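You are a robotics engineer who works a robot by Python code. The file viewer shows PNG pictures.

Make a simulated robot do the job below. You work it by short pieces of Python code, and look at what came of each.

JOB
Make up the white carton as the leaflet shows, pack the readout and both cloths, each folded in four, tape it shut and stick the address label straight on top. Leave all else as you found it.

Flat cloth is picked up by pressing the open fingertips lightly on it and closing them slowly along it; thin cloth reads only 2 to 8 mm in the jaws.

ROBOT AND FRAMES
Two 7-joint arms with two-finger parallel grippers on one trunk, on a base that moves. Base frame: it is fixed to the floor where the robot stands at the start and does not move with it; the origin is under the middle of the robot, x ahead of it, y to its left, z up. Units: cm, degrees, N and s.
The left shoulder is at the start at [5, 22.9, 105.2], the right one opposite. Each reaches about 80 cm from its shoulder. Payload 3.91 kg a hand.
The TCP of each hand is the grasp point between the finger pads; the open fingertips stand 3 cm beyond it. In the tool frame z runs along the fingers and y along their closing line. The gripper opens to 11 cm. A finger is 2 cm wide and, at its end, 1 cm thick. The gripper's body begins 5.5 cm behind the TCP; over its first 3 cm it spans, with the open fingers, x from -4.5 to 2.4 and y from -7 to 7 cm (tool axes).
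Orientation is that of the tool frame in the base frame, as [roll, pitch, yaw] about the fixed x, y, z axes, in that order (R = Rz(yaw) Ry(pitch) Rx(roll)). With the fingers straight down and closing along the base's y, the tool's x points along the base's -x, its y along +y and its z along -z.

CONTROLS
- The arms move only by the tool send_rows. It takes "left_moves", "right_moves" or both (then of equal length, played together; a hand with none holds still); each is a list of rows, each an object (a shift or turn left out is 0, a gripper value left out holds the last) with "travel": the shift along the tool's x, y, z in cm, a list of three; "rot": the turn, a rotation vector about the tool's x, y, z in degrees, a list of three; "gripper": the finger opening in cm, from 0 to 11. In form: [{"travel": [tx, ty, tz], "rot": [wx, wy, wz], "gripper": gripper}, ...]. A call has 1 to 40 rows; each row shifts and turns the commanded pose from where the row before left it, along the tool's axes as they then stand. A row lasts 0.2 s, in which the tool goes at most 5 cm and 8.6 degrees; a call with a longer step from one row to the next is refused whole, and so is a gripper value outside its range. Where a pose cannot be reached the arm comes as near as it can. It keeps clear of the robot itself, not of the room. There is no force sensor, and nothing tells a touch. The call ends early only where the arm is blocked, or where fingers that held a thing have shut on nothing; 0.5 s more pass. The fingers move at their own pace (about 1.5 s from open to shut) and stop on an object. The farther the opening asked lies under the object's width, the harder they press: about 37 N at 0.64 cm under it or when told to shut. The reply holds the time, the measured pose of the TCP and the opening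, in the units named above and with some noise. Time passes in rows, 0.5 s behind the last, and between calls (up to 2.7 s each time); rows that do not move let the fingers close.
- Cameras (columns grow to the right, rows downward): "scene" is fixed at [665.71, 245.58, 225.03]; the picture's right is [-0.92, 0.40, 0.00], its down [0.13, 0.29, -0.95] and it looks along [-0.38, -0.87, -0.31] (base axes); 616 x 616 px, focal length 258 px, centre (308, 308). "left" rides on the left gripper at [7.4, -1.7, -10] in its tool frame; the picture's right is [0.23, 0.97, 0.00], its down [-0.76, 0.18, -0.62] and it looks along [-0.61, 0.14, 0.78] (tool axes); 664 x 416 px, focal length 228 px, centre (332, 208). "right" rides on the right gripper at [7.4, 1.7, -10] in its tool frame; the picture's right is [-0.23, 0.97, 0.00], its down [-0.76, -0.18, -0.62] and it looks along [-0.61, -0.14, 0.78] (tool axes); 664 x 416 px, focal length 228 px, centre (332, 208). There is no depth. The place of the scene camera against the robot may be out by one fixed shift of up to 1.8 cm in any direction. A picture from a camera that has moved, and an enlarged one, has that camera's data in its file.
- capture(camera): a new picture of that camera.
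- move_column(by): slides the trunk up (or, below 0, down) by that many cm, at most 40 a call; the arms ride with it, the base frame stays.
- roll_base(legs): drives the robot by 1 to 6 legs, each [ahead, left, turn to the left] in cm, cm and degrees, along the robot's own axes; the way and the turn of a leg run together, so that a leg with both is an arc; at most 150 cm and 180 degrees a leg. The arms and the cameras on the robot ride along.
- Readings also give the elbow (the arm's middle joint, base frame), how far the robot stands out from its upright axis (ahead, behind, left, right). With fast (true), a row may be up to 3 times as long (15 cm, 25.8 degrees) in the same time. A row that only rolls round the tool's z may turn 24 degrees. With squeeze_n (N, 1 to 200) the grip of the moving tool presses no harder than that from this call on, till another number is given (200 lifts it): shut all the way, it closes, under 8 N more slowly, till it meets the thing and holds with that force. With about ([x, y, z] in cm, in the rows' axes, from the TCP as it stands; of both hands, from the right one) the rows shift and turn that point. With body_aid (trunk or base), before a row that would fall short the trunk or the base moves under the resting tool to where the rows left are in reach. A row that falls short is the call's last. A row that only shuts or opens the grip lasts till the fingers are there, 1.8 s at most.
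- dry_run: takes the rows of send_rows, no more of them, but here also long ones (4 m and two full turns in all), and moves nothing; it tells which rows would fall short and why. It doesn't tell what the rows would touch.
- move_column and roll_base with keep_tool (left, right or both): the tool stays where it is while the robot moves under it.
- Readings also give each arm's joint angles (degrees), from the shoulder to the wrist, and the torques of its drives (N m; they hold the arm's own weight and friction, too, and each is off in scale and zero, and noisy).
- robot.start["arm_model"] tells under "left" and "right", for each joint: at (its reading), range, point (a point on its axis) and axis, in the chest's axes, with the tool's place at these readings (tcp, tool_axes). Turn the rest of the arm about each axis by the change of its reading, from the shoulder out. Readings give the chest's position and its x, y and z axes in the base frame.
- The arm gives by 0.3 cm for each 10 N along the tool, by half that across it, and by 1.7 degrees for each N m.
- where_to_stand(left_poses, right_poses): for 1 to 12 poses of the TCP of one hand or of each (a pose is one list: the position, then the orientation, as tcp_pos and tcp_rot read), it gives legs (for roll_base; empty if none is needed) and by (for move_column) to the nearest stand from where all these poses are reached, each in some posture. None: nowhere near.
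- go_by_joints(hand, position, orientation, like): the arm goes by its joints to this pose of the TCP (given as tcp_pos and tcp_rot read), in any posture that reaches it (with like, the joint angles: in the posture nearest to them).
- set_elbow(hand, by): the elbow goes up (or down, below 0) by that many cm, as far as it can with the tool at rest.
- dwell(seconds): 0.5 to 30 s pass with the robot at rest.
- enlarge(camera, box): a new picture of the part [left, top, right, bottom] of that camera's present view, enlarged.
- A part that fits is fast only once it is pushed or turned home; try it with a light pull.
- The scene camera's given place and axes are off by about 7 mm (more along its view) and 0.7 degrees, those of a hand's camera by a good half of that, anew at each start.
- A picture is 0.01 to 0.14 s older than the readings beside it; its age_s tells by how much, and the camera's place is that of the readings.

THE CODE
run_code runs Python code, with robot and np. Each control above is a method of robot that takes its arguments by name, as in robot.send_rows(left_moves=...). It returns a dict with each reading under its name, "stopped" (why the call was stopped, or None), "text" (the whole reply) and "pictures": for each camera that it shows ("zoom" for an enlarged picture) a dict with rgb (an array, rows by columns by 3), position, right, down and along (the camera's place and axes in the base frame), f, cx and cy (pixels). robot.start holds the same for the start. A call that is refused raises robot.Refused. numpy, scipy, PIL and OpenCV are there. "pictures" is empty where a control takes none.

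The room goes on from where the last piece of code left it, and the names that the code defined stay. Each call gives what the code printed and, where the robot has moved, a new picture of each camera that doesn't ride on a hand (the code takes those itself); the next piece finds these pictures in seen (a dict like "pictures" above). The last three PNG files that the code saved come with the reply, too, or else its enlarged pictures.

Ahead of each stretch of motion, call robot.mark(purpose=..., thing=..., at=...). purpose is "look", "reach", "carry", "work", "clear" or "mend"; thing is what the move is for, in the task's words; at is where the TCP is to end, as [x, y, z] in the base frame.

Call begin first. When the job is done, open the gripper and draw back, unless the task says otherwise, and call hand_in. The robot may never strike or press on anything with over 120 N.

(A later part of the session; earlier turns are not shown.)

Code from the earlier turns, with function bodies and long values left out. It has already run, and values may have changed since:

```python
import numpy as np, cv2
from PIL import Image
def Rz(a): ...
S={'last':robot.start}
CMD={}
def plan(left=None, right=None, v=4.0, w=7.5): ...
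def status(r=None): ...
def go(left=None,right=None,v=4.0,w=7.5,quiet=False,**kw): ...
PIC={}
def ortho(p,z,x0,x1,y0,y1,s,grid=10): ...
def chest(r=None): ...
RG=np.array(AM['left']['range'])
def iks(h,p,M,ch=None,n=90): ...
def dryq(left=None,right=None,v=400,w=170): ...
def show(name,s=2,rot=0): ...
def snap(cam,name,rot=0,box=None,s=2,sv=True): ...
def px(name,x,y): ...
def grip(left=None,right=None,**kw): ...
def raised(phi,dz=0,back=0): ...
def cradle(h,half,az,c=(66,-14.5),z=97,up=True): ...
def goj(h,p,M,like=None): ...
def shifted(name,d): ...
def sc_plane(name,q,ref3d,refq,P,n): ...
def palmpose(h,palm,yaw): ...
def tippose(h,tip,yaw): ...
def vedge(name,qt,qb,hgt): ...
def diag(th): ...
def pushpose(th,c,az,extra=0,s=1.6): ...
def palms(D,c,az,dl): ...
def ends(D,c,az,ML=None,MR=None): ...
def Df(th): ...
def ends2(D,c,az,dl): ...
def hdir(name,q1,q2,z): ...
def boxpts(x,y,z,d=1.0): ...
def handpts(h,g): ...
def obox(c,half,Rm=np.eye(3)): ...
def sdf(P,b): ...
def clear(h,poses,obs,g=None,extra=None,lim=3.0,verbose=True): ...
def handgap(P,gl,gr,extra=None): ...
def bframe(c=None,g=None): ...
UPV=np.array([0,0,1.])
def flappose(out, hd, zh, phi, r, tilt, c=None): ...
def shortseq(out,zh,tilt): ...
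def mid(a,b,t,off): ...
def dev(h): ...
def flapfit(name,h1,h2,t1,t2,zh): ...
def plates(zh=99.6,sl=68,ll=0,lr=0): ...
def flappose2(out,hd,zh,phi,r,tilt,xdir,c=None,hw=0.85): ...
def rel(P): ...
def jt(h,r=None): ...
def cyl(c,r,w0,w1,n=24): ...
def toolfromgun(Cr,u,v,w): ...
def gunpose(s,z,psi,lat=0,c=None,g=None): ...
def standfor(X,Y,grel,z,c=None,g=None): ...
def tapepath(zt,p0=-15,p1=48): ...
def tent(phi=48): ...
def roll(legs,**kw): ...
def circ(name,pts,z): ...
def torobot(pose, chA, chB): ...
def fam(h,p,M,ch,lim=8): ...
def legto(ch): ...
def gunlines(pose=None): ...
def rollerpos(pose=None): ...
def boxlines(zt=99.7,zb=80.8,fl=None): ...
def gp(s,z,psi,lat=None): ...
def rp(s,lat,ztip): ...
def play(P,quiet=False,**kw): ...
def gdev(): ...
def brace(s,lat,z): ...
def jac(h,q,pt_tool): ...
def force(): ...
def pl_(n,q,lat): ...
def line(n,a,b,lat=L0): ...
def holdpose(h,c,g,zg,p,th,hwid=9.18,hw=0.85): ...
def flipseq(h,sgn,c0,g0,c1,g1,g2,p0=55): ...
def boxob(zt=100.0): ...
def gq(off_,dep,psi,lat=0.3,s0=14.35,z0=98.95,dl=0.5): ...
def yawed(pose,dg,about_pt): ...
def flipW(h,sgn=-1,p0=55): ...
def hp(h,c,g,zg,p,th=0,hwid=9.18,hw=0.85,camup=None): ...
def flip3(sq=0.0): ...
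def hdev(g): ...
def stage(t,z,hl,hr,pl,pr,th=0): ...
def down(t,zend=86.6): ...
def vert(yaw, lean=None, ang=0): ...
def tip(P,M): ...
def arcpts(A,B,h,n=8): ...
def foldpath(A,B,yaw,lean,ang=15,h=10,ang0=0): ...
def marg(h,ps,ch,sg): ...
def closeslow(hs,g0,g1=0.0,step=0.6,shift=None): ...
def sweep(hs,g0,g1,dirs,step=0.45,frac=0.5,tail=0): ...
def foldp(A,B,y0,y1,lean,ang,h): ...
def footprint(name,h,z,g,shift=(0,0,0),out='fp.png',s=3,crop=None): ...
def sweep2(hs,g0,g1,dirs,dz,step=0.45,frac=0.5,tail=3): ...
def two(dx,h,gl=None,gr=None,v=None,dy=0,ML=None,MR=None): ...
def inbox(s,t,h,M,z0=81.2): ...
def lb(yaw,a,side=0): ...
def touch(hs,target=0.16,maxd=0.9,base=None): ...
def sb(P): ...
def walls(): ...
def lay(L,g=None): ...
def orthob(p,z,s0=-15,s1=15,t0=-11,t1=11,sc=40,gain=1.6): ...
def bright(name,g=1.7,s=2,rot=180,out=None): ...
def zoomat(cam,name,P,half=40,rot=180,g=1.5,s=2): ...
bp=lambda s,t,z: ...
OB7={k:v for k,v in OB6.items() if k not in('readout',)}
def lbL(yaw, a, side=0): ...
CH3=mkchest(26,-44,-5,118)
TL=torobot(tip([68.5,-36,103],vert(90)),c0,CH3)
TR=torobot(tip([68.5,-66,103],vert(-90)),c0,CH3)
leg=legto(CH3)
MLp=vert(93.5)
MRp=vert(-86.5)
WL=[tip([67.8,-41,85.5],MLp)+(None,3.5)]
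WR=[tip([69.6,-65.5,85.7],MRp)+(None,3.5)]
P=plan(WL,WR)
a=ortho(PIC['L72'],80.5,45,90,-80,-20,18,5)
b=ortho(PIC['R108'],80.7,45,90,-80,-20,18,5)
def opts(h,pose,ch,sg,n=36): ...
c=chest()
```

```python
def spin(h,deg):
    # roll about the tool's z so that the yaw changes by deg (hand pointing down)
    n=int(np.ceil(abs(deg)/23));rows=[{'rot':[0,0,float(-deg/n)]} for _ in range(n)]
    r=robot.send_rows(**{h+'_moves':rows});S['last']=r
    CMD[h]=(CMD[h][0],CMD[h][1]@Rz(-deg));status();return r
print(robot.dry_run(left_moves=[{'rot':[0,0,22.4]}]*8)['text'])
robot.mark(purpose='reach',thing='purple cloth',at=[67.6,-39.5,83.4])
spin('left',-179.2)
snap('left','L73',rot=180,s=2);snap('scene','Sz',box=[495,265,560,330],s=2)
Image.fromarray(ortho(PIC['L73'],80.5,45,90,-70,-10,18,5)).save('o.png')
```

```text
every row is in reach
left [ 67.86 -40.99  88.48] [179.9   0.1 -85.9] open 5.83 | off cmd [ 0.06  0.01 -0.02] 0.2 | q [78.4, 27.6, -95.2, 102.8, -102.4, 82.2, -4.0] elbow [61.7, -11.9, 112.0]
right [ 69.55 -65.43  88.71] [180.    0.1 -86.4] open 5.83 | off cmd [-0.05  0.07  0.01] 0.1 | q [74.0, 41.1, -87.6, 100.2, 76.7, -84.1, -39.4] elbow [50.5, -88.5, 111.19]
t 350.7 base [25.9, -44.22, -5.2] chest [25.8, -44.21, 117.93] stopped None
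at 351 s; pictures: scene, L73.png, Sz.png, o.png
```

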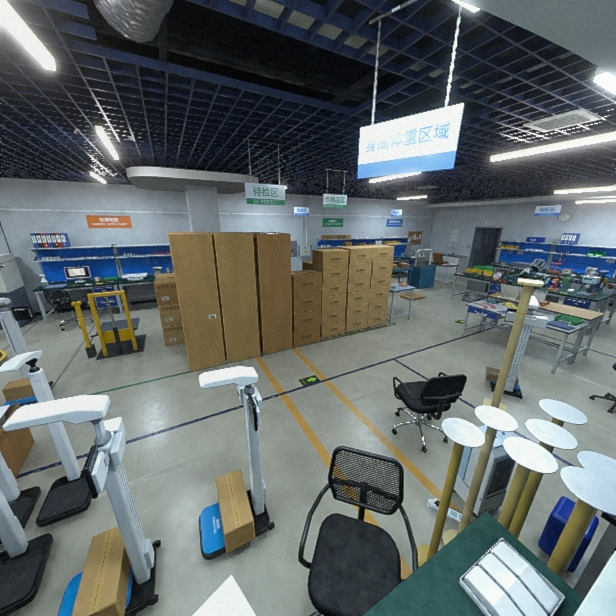

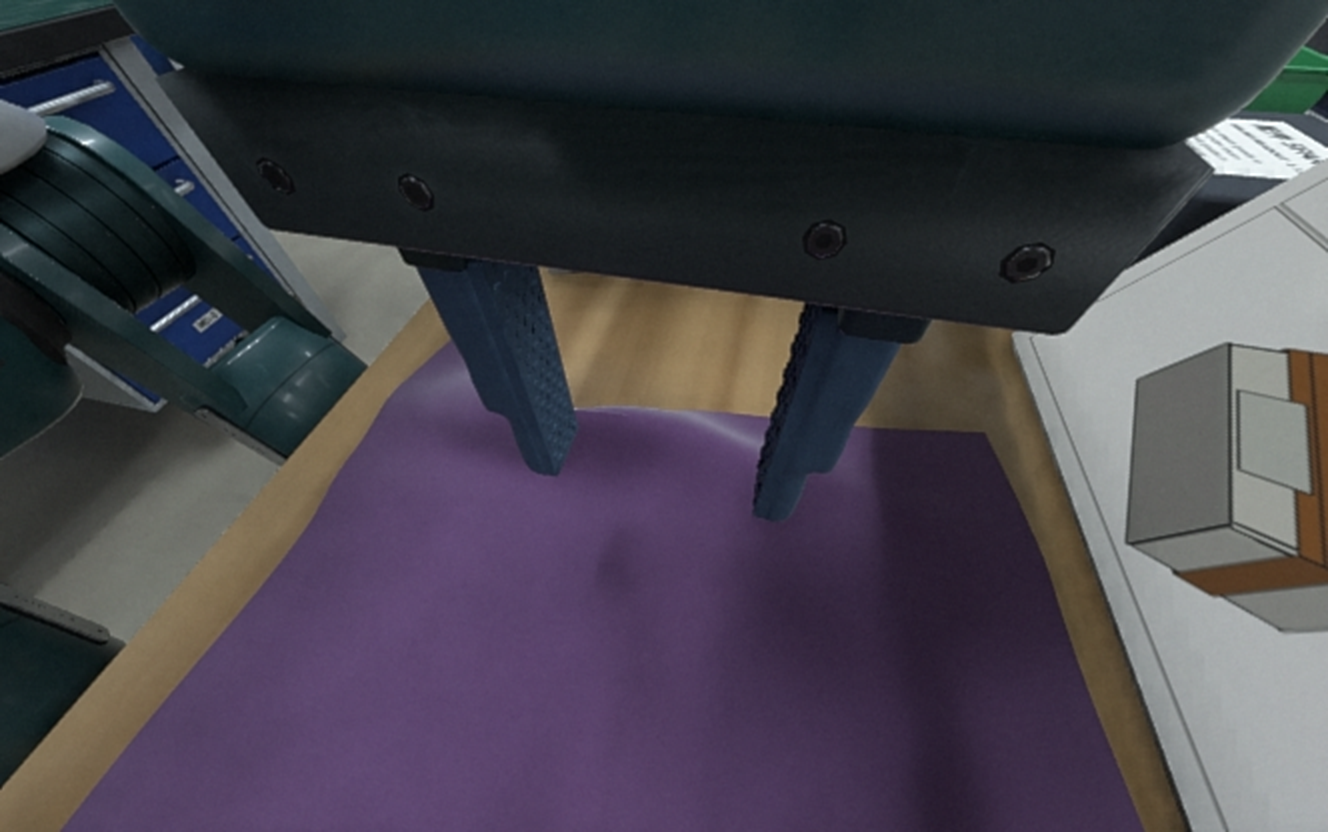

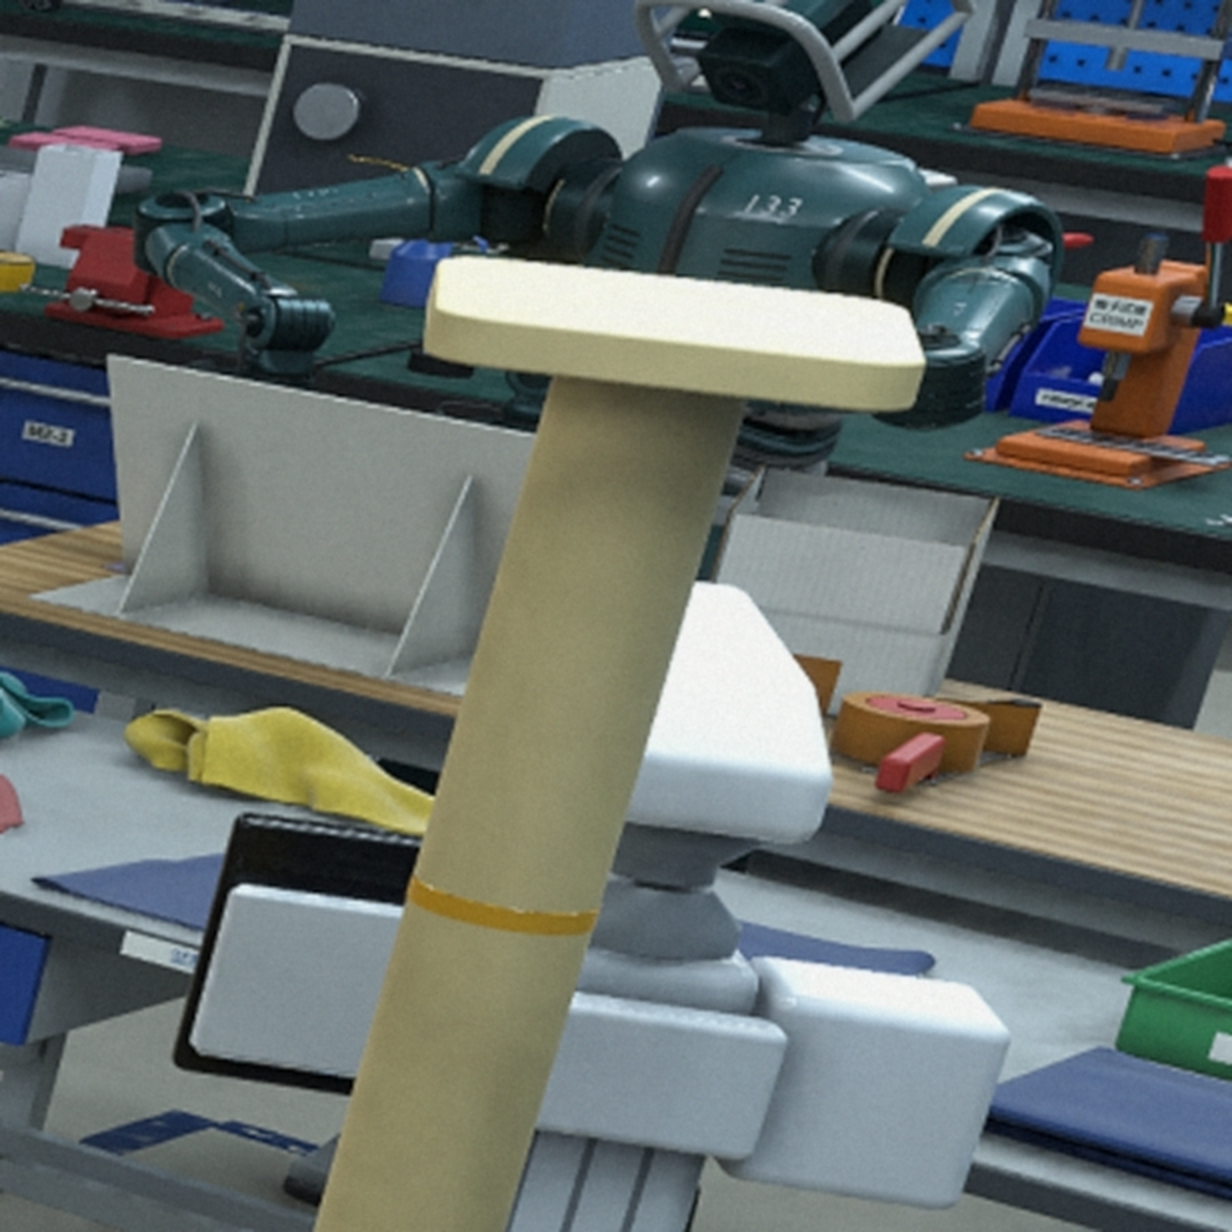

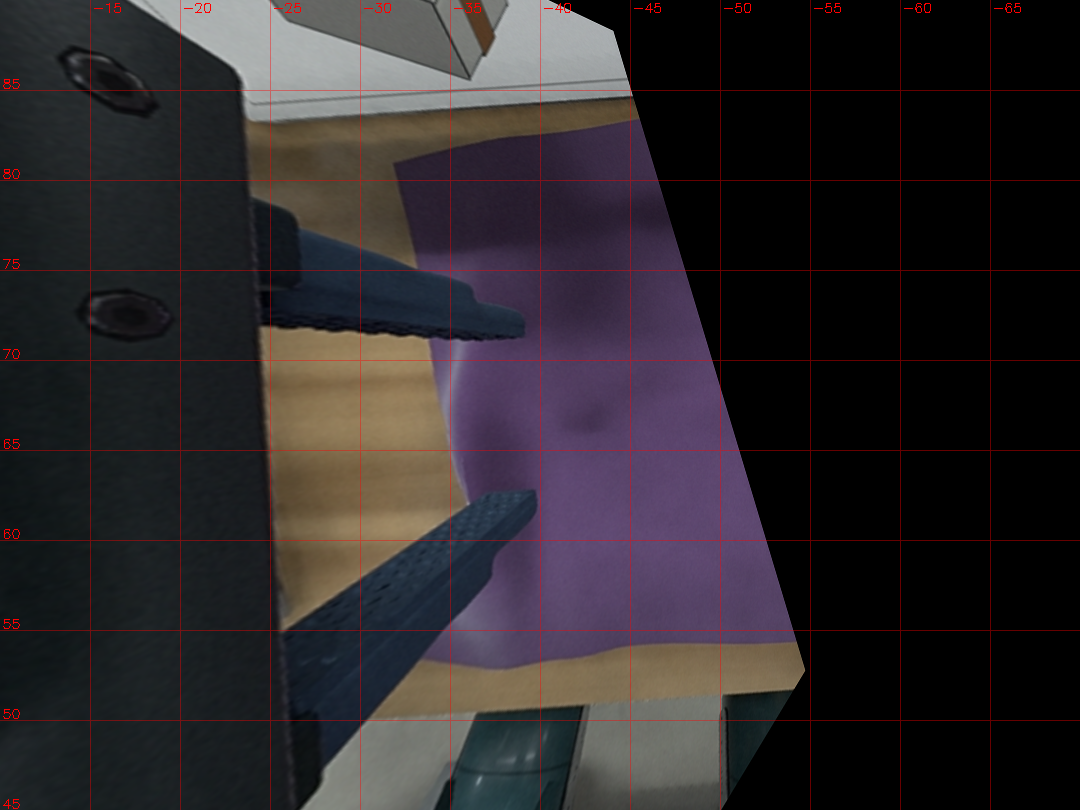

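```python
MLp=vert(-86);MRp=vert(-86.5)
PLq=[67.85,-40.3];PRq=[69.6,-66.0]
go([tip(PLq+[81.3],MLp)+(None,1.5),tip(PLq+[80.5],MLp)+(None,0.5)],[tip(PRq+[81.6],MRp)+(None,1.5),tip(PRq+[80.8],MRp)+(None,0.5)])
if S['last']['left_elbow'][2]>107.5: touch(['left','right'])
status()
```

```text
left [ 67.85 -40.36  83.5 ] [179.9   0.1 -85.7] open 5.83 | off cmd [ 0.   -0.06  0.  ] 0.3 | q [73.6, 27.5, -98.1, 99.6, -107.3, 77.5, -5.3] elbow [61.1, -11.9, 109.6]
right [ 69.6  -65.92  83.81] [180.    0.  -86.4] open 5.83 | off cmd [0.   0.08 0.01] 0.1 | q [69.2, 40.1, -89.5, 96.3, 72.6, -79.1, -41.1] elbow [50.2, -88.0, 109.11]
t 352.1 base [25.9, -44.22, -5.2] chest [25.8, -44.21, 117.93] stopped None
{'left': (np.float64(80.28), array([-0.01, -0.02,  0.05])), 'right': (np.float64(80.58), array([0.02, 0.07, 0.12]))}
{'left': (np.float64(80.06), array([-0.01, -0.02,  0.24])), 'right': (np.float64(80.58), array([0.01, 0.07, 0.11]))}
{'left': (np.float64(80.06), array([-0.02, -0.02,  0.24])), 'right': (np.float64(80.53), array([0.01, 0.07, 0.15]))}
left [ 67.83 -40.32  83.3 ] [-179.9    0.1  -86.2] open 5.83 | off cmd [-0.02 -0.02  0.24] 0.2 | q [73.4, 27.4, -98.3, 99.4, -107.6, 77.2, -5.8] elbow [61.1, -12.0, 109.5]
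right [ 69.61 -65.93  83.68] [-179.7    0.   -86.5] open 5.81 | off cmd [0.01 0.07 0.15] 0.3 | q [69.0, 40.1, -89.5, 96.2, 72.3, -78.7, -41.1] elbow [50.2, -88.01, 109.0]
t 353.6 base [25.9, -44.22, -5.2] chest [25.74, -44.2, 117.94] stopped None
at 354 s; pictures: scene
```

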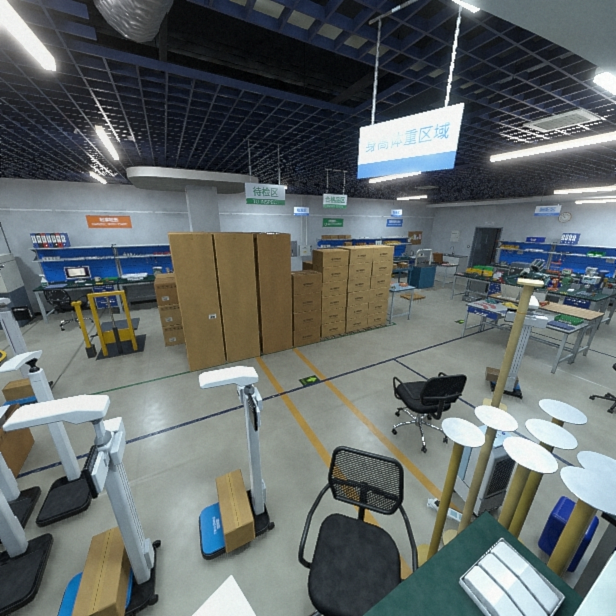

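```python
robot.mark(purpose='work',thing='purple cloth',at=[67.85,-41,83.3])
D={'left':[0,-0.25,0],'right':[0,-0.25,0]}
sweep2(['left','right'],5.8,2.8,D,{'left':0.06,'right':-0.02},tail=1)
snap('left','L74',rot=180,s=2);snap('right','R109',rot=0,s=2)
a=ortho(PIC['L74'],80.4,45,90,-80,-20,18,5);b=ortho(PIC['R109'],80.7,45,90,-80,-20,18,5)
Image.fromarray(np.vstack([a,b])).save('o.png')
```

```text
left [ 67.85 -40.63  83.29] [-179.7    0.1  -86. ] open 2.71 | off cmd [0.   0.04 0.17] 0.3 | q [73.4, 26.9, -98.2, 99.2, -107.9, 77.3, -5.2] elbow [61.2, -12.31, 109.49]
right [ 69.71 -66.2   83.67] [-179.5    0.2  -86.6] open 2.77 | off cmd [0.11 0.17 0.16] 0.5 | q [69.6, 40.5, -90.3, 96.2, 72.7, -77.9, -41.3] elbow [50.11, -88.22, 109.3]
t 357.2 base [25.9, -44.22, -5.2] chest [25.76, -44.19, 117.94] stopped None
at 357 s; pictures: scene, L74.png, R109.png, o.png
```

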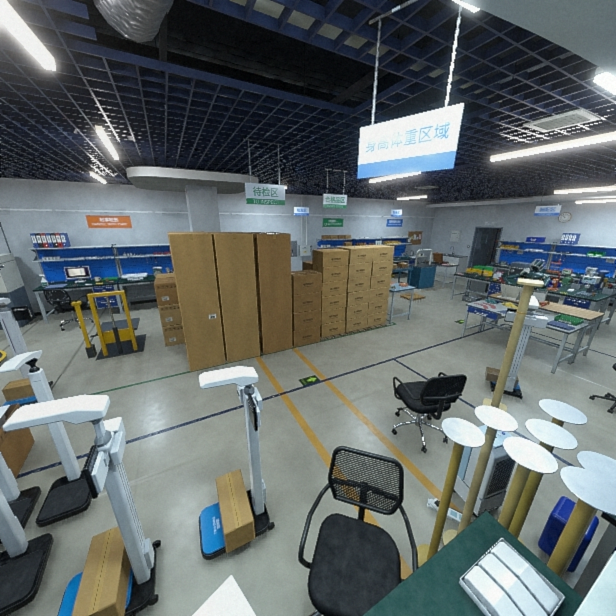

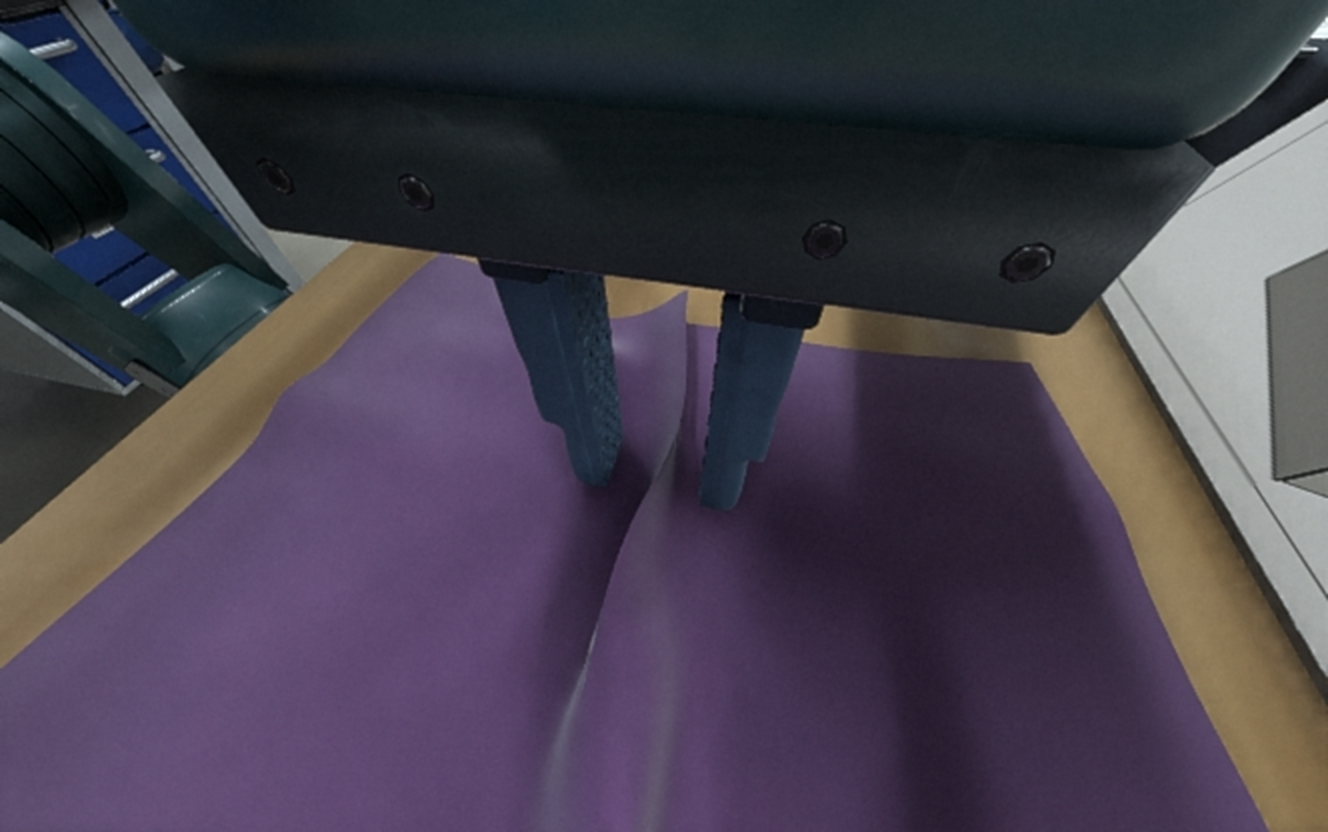

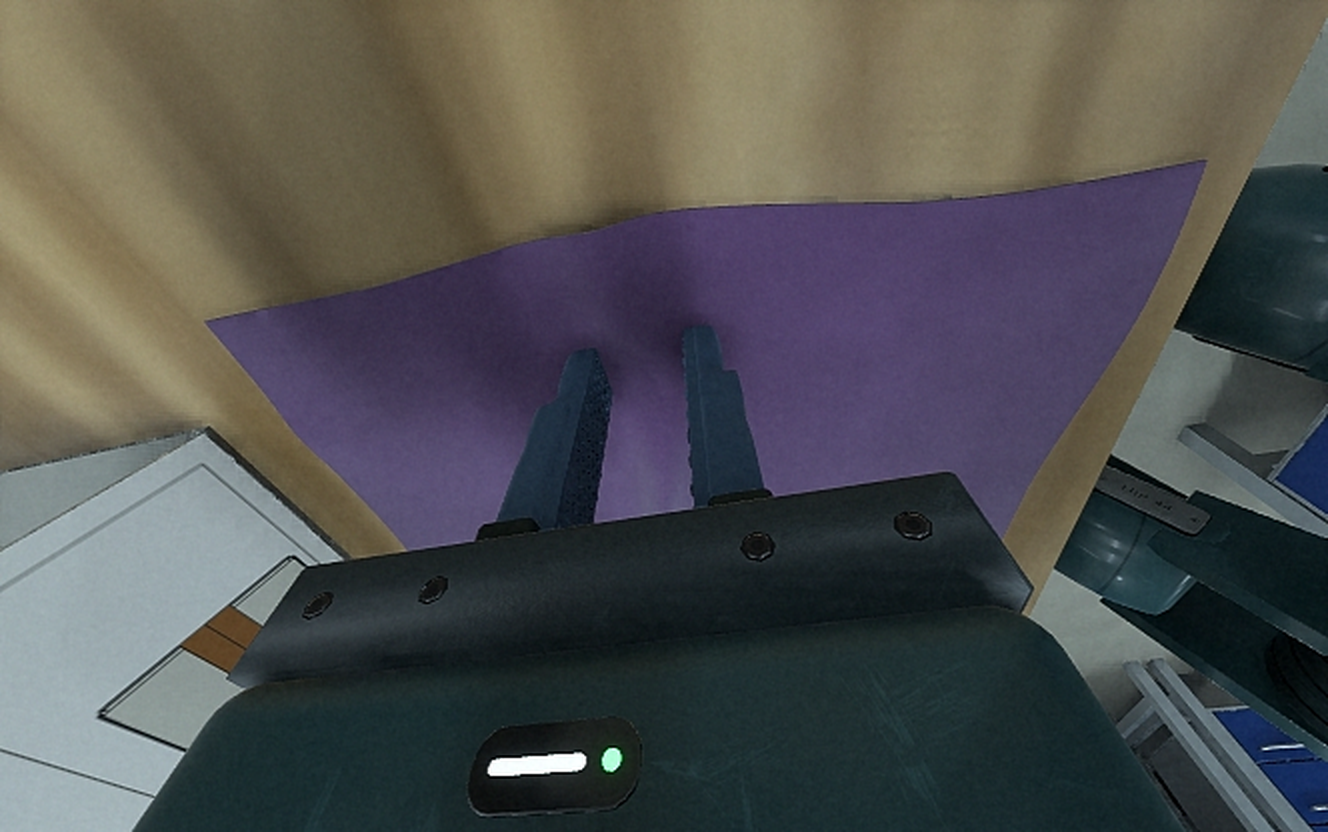

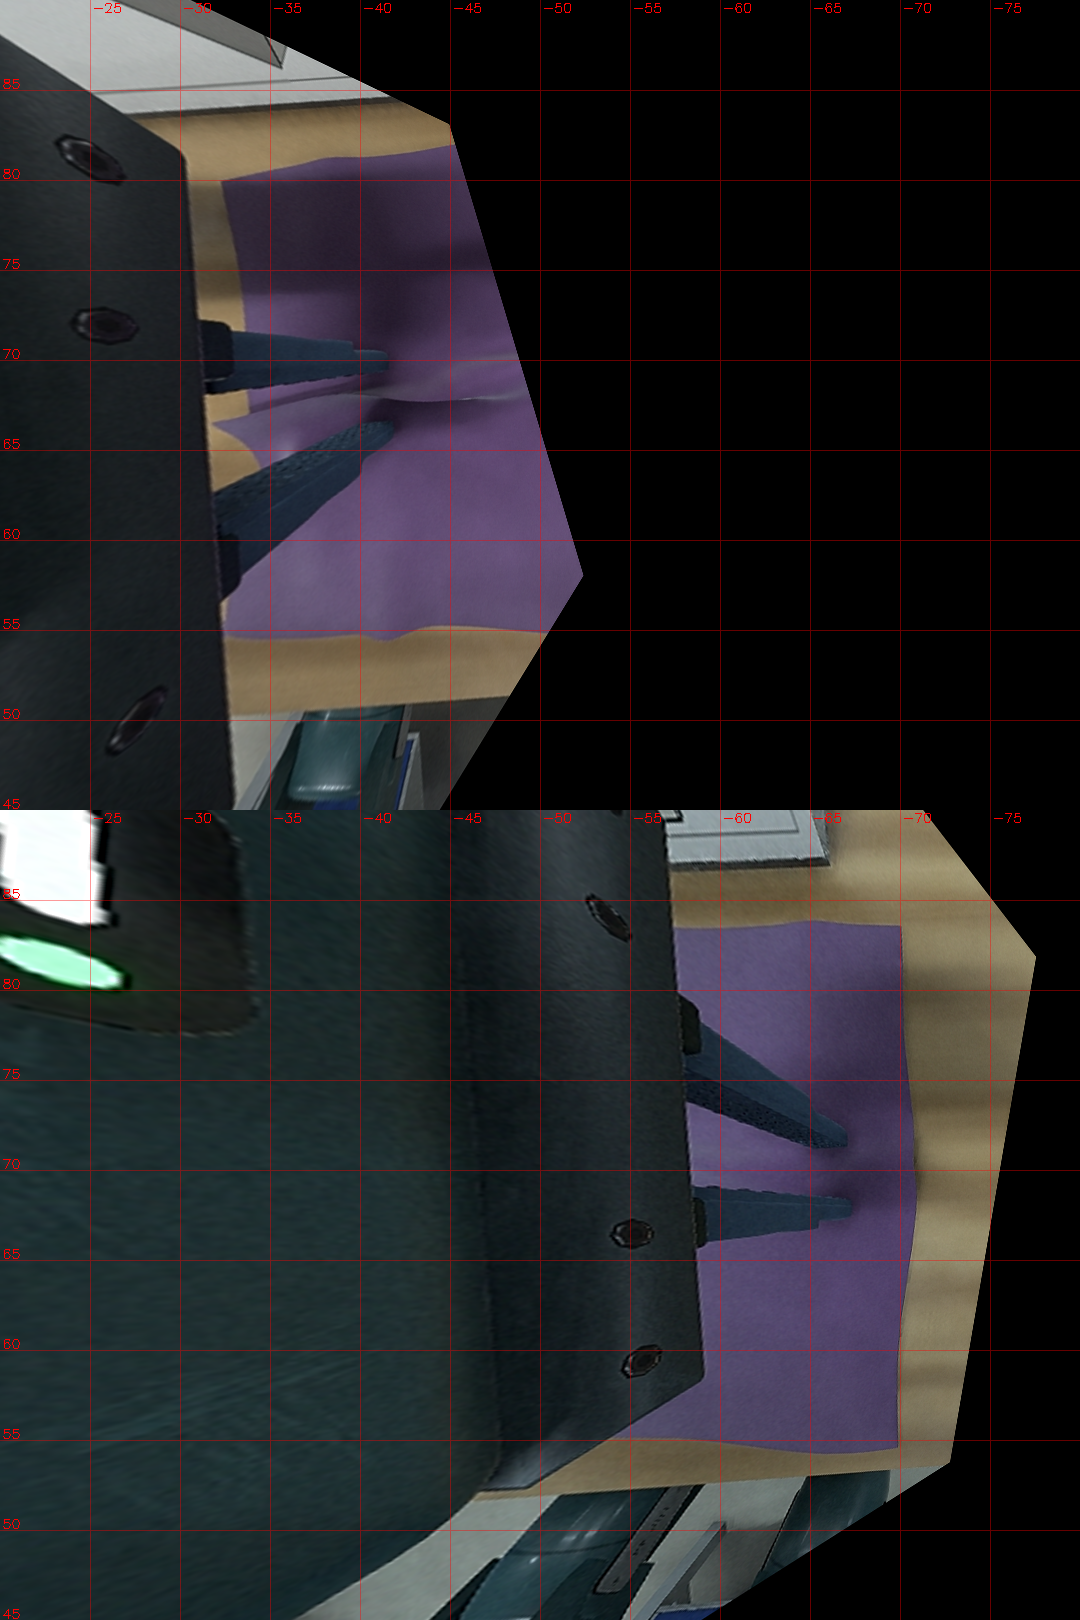

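```python
robot.mark(purpose='mend',thing='purple cloth',at=[68.55,-66.4,83.6])
p=CMD['right'][0]+3*CMD['right'][1][:,2]
MRp2=vert(-86.5,183.5,1.3)
go(right=[tip(p+[-1.05,-0.05,0.08],MRp)+(4.9,0.3),tip(p+[-1.05,-0.05,-0.06],MRp2)+(None,0.3)])
sweep2(['right'],4.9,2.8,{'right':[0,-0.2,0]},{'right':0.0},tail=1)
snap('right','R110',rot=0,s=2)
Image.fromarray(ortho(PIC['R110'],80.7,45,90,-80,-50,22,5)).save('o.png')
```

```text
left [ 67.85 -40.63  83.29] [-179.7    0.1  -86. ] open 2.71 | off cmd [0.   0.04 0.17] 0.3 | q [73.4, 26.9, -98.2, 99.2, -107.9, 77.3, -5.2] elbow [61.19, -12.18, 109.5]
right [ 68.46 -66.33  83.65] [-178.4    0.2  -86.6] open 4.86 | off cmd [-0.02  0.1   0.2 ] 0.4 | q [69.0, 42.6, -90.5, 100.1, 70.8, -77.3, -39.1] elbow [49.3, -89.0, 109.29]
t 358.5 base [25.9, -44.22, -5.2] chest [25.75, -44.2, 117.94] stopped None
left [ 67.85 -40.63  83.29] [-179.7    0.   -86. ] open 2.71 | off cmd [0.   0.04 0.17] 0.3 | q [73.4, 26.9, -98.2, 99.2, -107.9, 77.2, -5.2] elbow [61.19, -12.18, 109.5]
right [ 68.46 -66.52  83.64] [-178.7    0.   -86.6] open 2.66 | off cmd [-0.02  0.12  0.19] 0.1 | q [69.0, 42.6, -90.5, 99.9, 71.0, -77.5, -39.3] elbow [49.3, -89.0, 109.29]
t 360.9 base [25.9, -44.22, -5.2] chest [25.75, -44.18, 117.94] stopped None
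at 361 s; pictures: scene, R110.png, o.png
```

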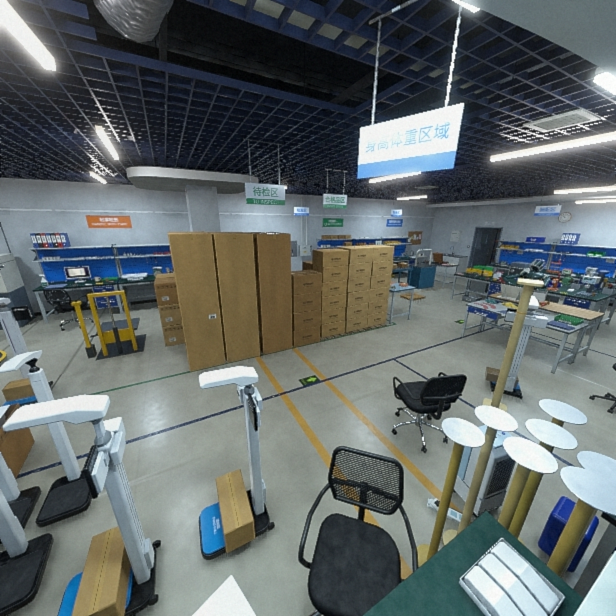

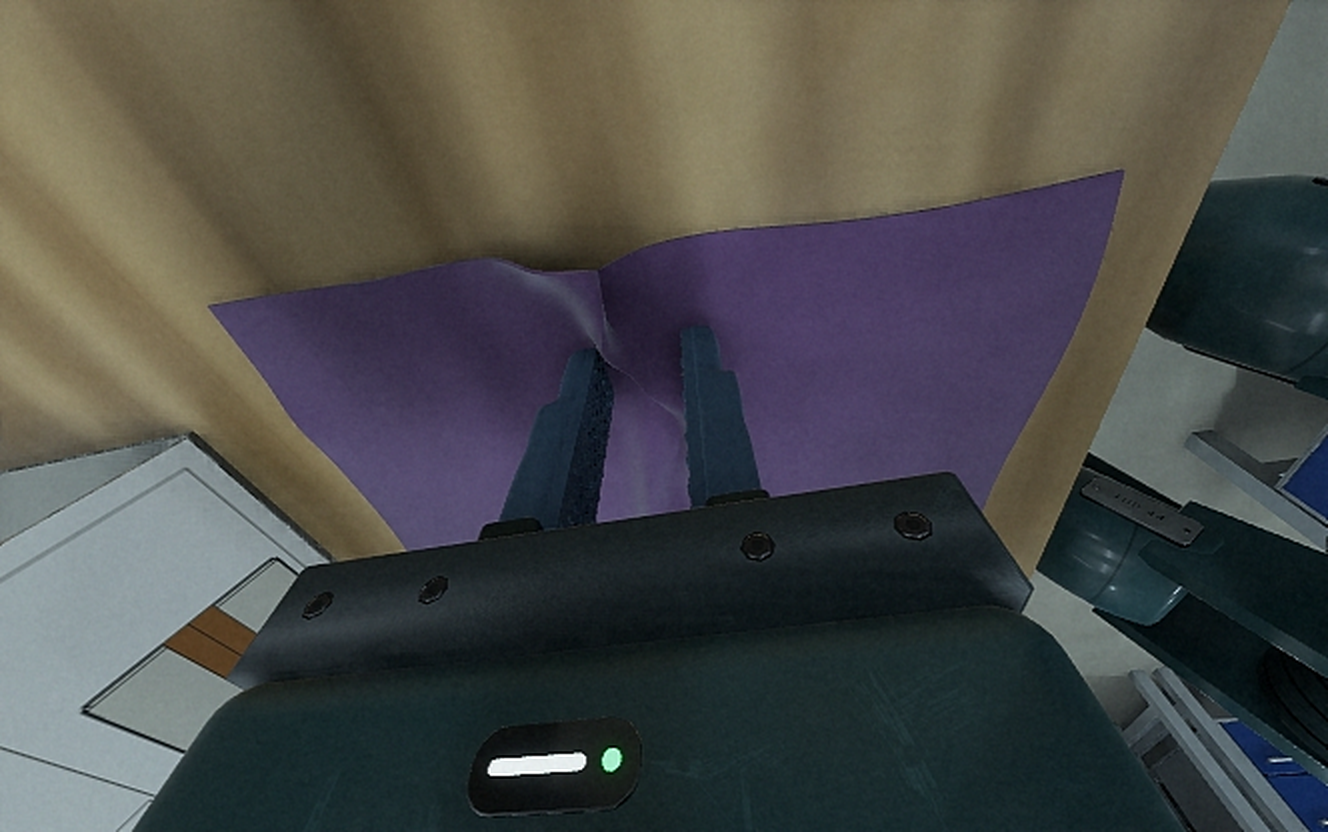

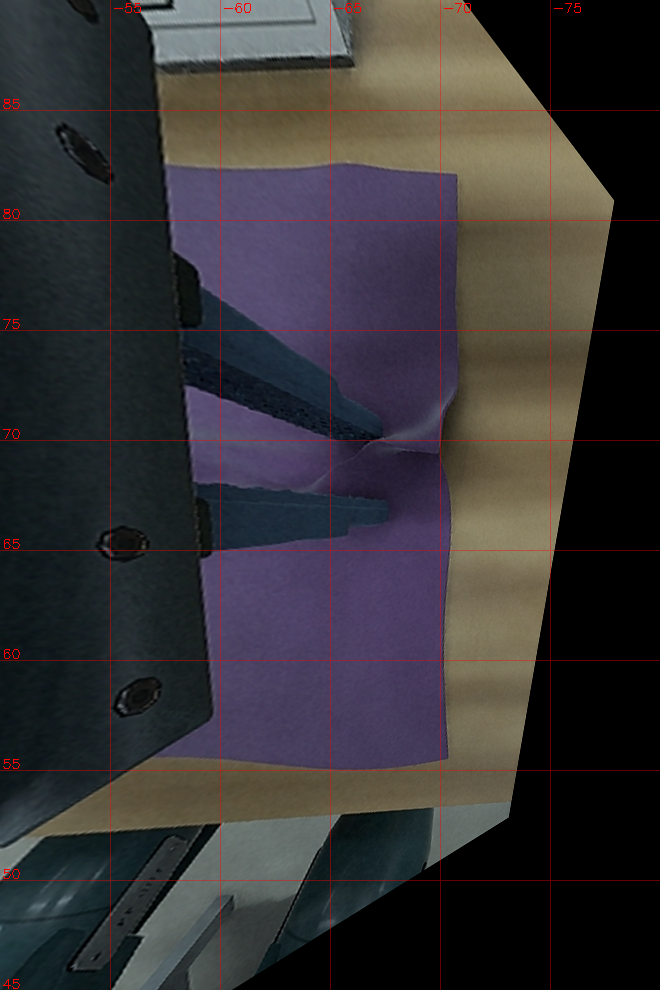

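```python
robot.mark(purpose='work',thing='purple cloth',at=[67.85,-41,88])
sweep2(['left','right'],2.8,0.3,D,{'left':0.0,'right':0.0},tail=2)
pl=CMD['left'][0].copy();pr=CMD['right'][0].copy()
go([(pl+UPV*0.5,MLp,0,0.25),(pl+UPV*5,MLp,None,1.5)],[(pr+UPV*0.5,MRp2,0,0.25),(pr+UPV*5,MRp2,None,1.5)])
snap('left','L75',rot=180,s=2);snap('right','R111',rot=0,s=2)
```

```text
left [ 67.83 -40.99  83.3 ] [-179.7    0.   -86.2] open 0.22 | off cmd [-0.02 -0.    0.18] 0.4 | q [73.3, 26.3, -98.2, 98.8, -107.9, 77.3, -5.2] elbow [61.3, -12.48, 109.41]
right [ 68.51 -66.77  83.66] [-178.5    0.1  -86.5] open 0.24 | off cmd [0.03 0.18 0.21] 0.2 | q [69.0, 43.1, -90.4, 99.9, 70.9, -77.2, -39.9] elbow [49.1, -89.2, 109.29]
t 363.8 base [25.9, -44.22, -5.2] chest [25.74, -44.18, 117.94] stopped None
left [ 67.95 -40.99  88.17] [179.9   0.2 -86.2] open 0.22 | off cmd [ 0.1  -0.    0.05] 0.3 | q [77.7, 27.5, -94.9, 102.4, -103.0, 82.3, -4.6] elbow [61.7, -11.99, 111.69]
right [ 68.54 -66.92  88.4 ] [-178.5    0.   -86.5] open 0.24 | off cmd [ 0.06  0.03 -0.05] 0.2 | q [73.0, 44.8, -87.5, 103.9, 74.8, -82.8, -39.2] elbow [48.99, -89.9, 111.19]
t 365.3 base [25.9, -44.22, -5.2] chest [25.81, -44.21, 117.93] stopped None
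at 365 s; pictures: scene, L75.png, R111.png
```

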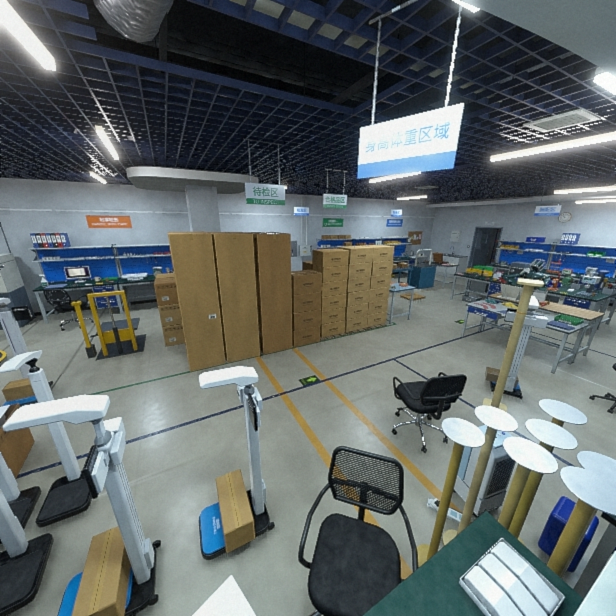

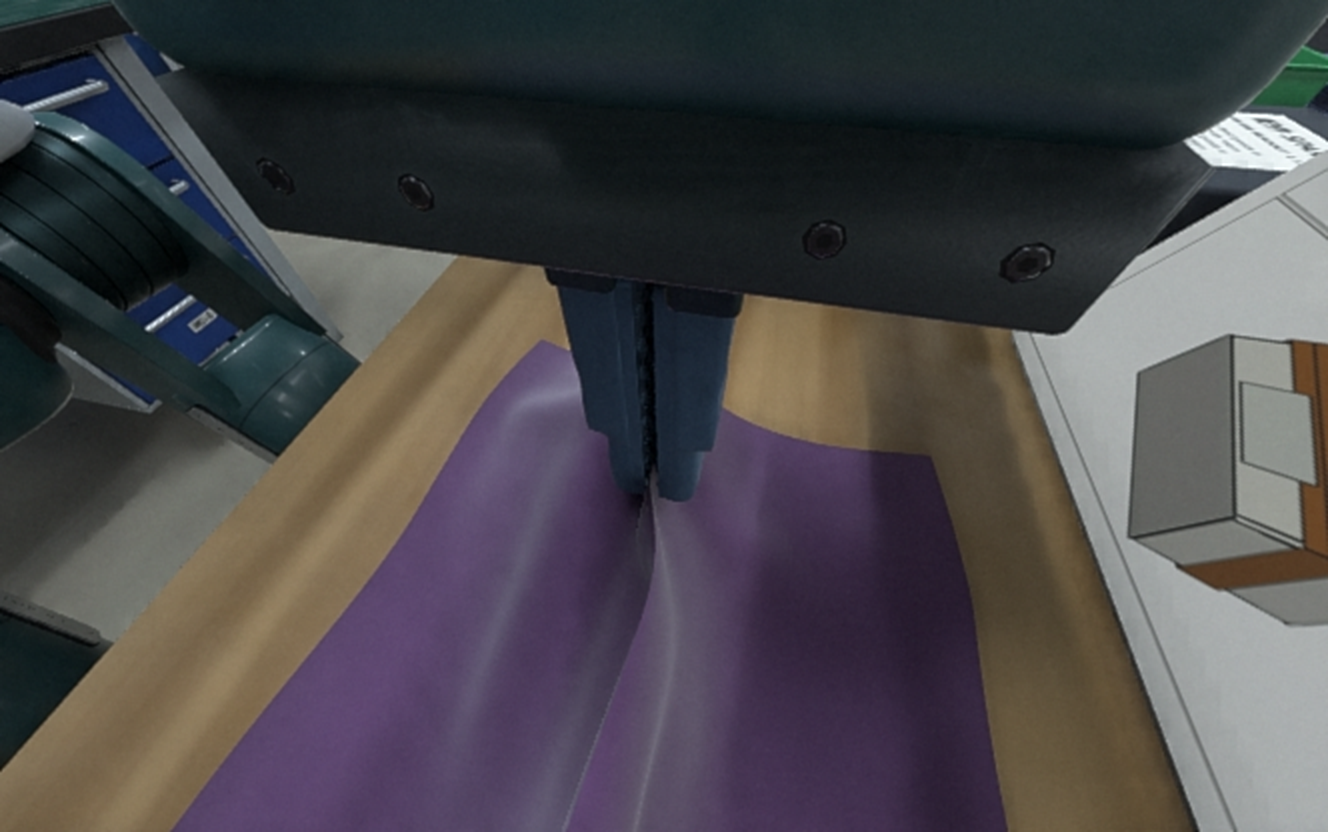

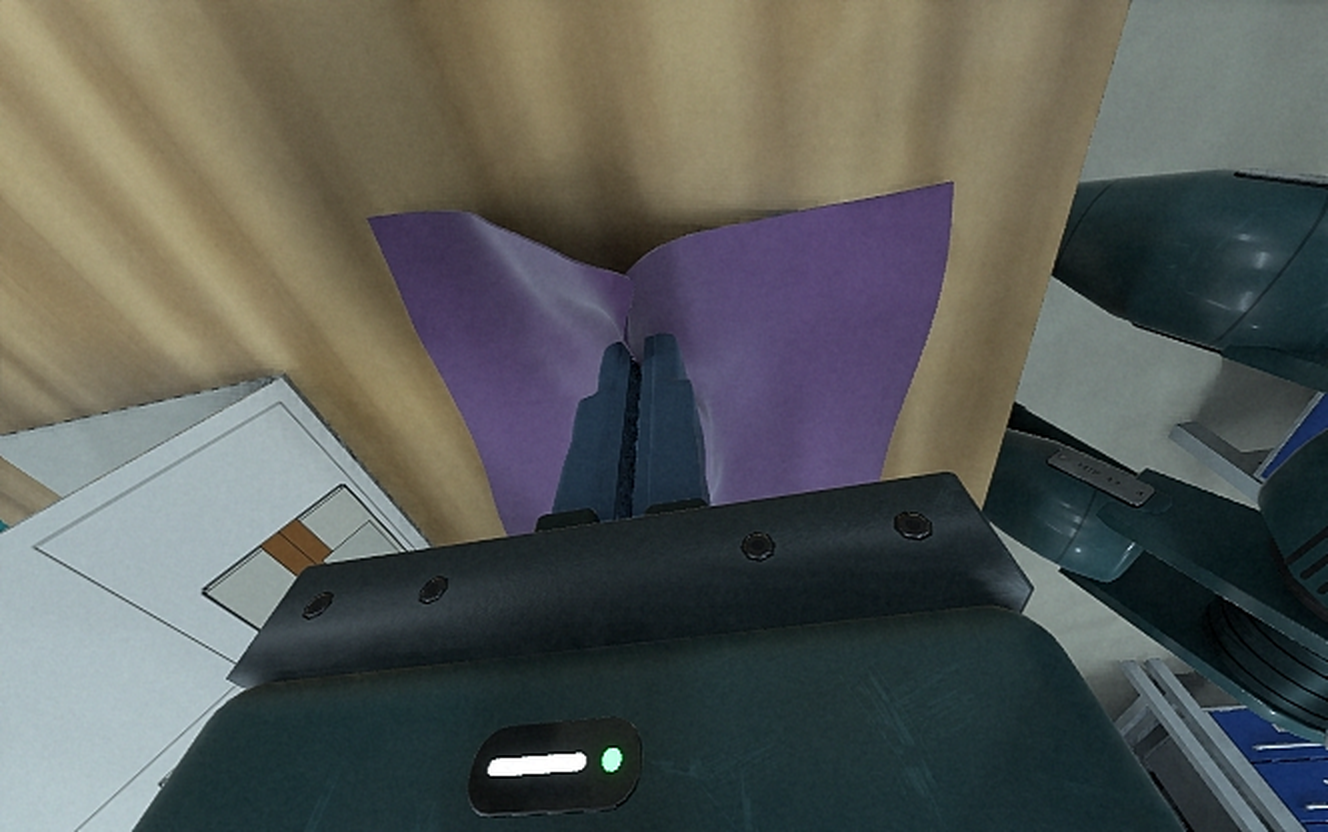

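```python
ZL0,ZR0=80.25,80.6
def two2(dx,h,gl=None,gr=None,v=None,a=0,dy=0):
    return (tip([67.85+dx,-41.0+dy,ZL0+h],vert(-88,182,a))+(gl,v), tip([68.7+dx,-67.0-dy,ZR0+h],vert(-88,182,a))+(gr,v))
W0=[two2(1,12,v=2.2),two2(4.5,17,v=2)]
W=[two2(4.8,14.8,v=1.2),two2(3,12.8,v=1.6),two2(-1,9,v=2,a=5),two2(-6,4,v=2,a=12),two2(-8.5,1.8,v=1.5,a=15),two2(-10,0.9,v=1.0,a=15)]
W2=[two2(-11.3,0.9,3.0,3.0,0.35,a=15),two2(-13.3,1.5,v=1,a=15),two2(-13.3,7,v=3,a=8)]
dryq([w[0] for w in W0+W+W2],[w[1] for w in W0+W+W2])
P=plan([w[0] for w in W0+W+W2],[w[1] for w in W0+W+W2]);clear('left',P['left'],OB7,g=0.3);clear('right',P['right'],OB7,g=0.3);handgap(P,3,3)
robot.mark(purpose='work',thing='purple cloth',at=[72.3,-41,100.2])
go([w[0] for w in W0],[w[1] for w in W0])
snap('left','L76',rot=180,s=2);snap('right','R112',rot=0,s=2)
```

```text
DRY: every row is in reach
left clearance {('finger', 'table'): (-0.3, 24)} of 33
right clearance {('finger', 'table'): (0.1, 27)} of 33
hand to hand (11.1, 0)
left [ 72.32 -41.02 100.29] [180.    0.  -87.8] open 0.22 | off cmd [-0.03 -0.02  0.04] 0.2 | q [89.8, 26.5, -87.2, 96.0, -90.0, 92.6, -13.0] elbow [62.58, -12.6, 117.89]
right [ 73.24 -66.96 100.65] [-179.9    0.1  -87.8] open 0.24 | off cmd [0.04 0.04 0.05] 0.2 | q [85.6, 39.6, -80.8, 93.8, 87.1, -96.4, -43.7] elbow [51.9, -87.99, 116.29]
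t 367.4 base [25.9, -44.22, -5.2] chest [25.8, -44.21, 117.91] stopped None
at 368 s; pictures: scene, L76.png, R112.png
```

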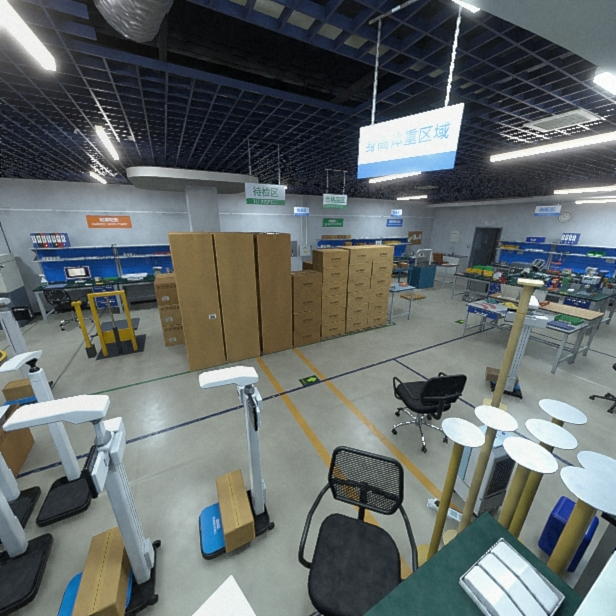

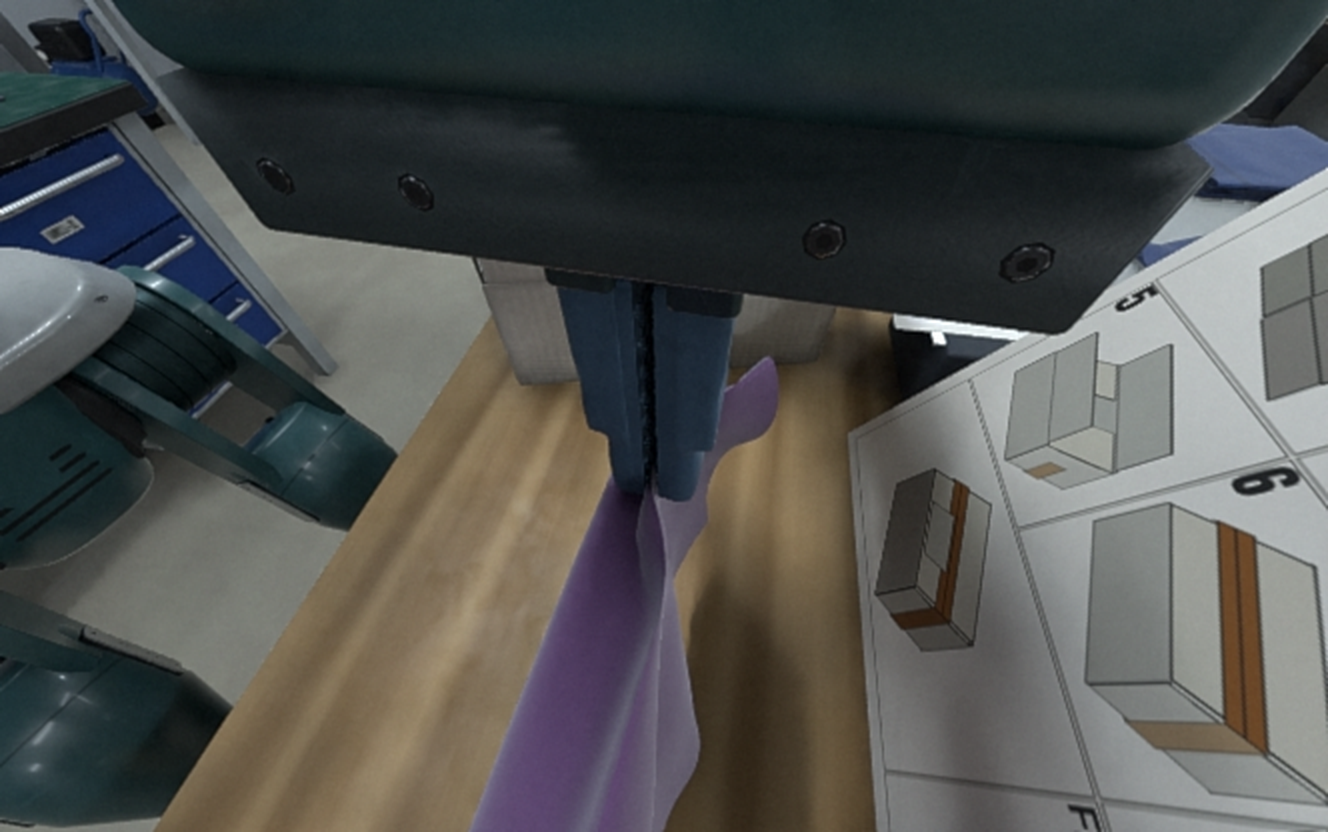

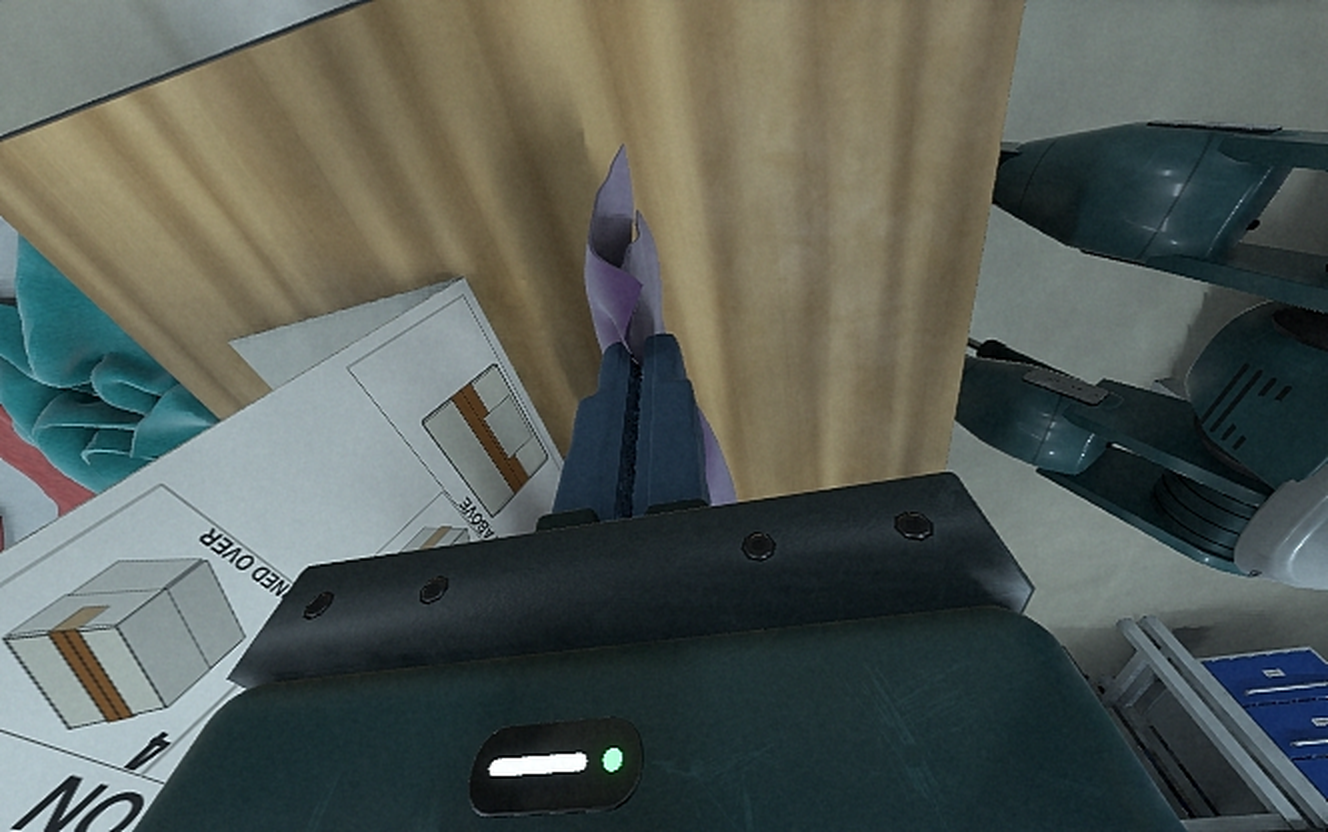

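```python
robot.mark(purpose='work',thing='purple cloth',at=[57.1,-41,84])
go([w[0] for w in W],[w[1] for w in W])
snap('left','L77',rot=180,s=2);snap('right','R113',rot=0,s=2)
a=ortho(PIC['L77'],80.4,45,90,-80,-20,18,5);b=ortho(PIC['R113'],80.7,45,90,-80,-20,18,5)
Image.fromarray(np.vstack([a,b])).save('o.png')
```

```text
left [ 57.1  -41.02  84.04] [-165.1   -0.2  -88.1] open 0.22 | off cmd [ 0.03  0.01 -0.01] 0.2 | q [72.1, 25.1, -107.6, 125.8, -132.1, 86.1, 24.7] elbow [61.19, -13.1, 108.49]
right [ 57.94 -66.97  84.41] [-165.1    0.   -88. ] open 0.24 | off cmd [0.02 0.06 0.01] 0.1 | q [62.5, 58.6, -95.0, 131.5, 45.5, -74.0, -17.4] elbow [41.99, -94.3, 109.51]
t 371.5 base [25.9, -44.22, -5.2] chest [25.8, -44.2, 117.95] stopped None
at 371 s; pictures: scene, L77.png, R113.png, o.png
```

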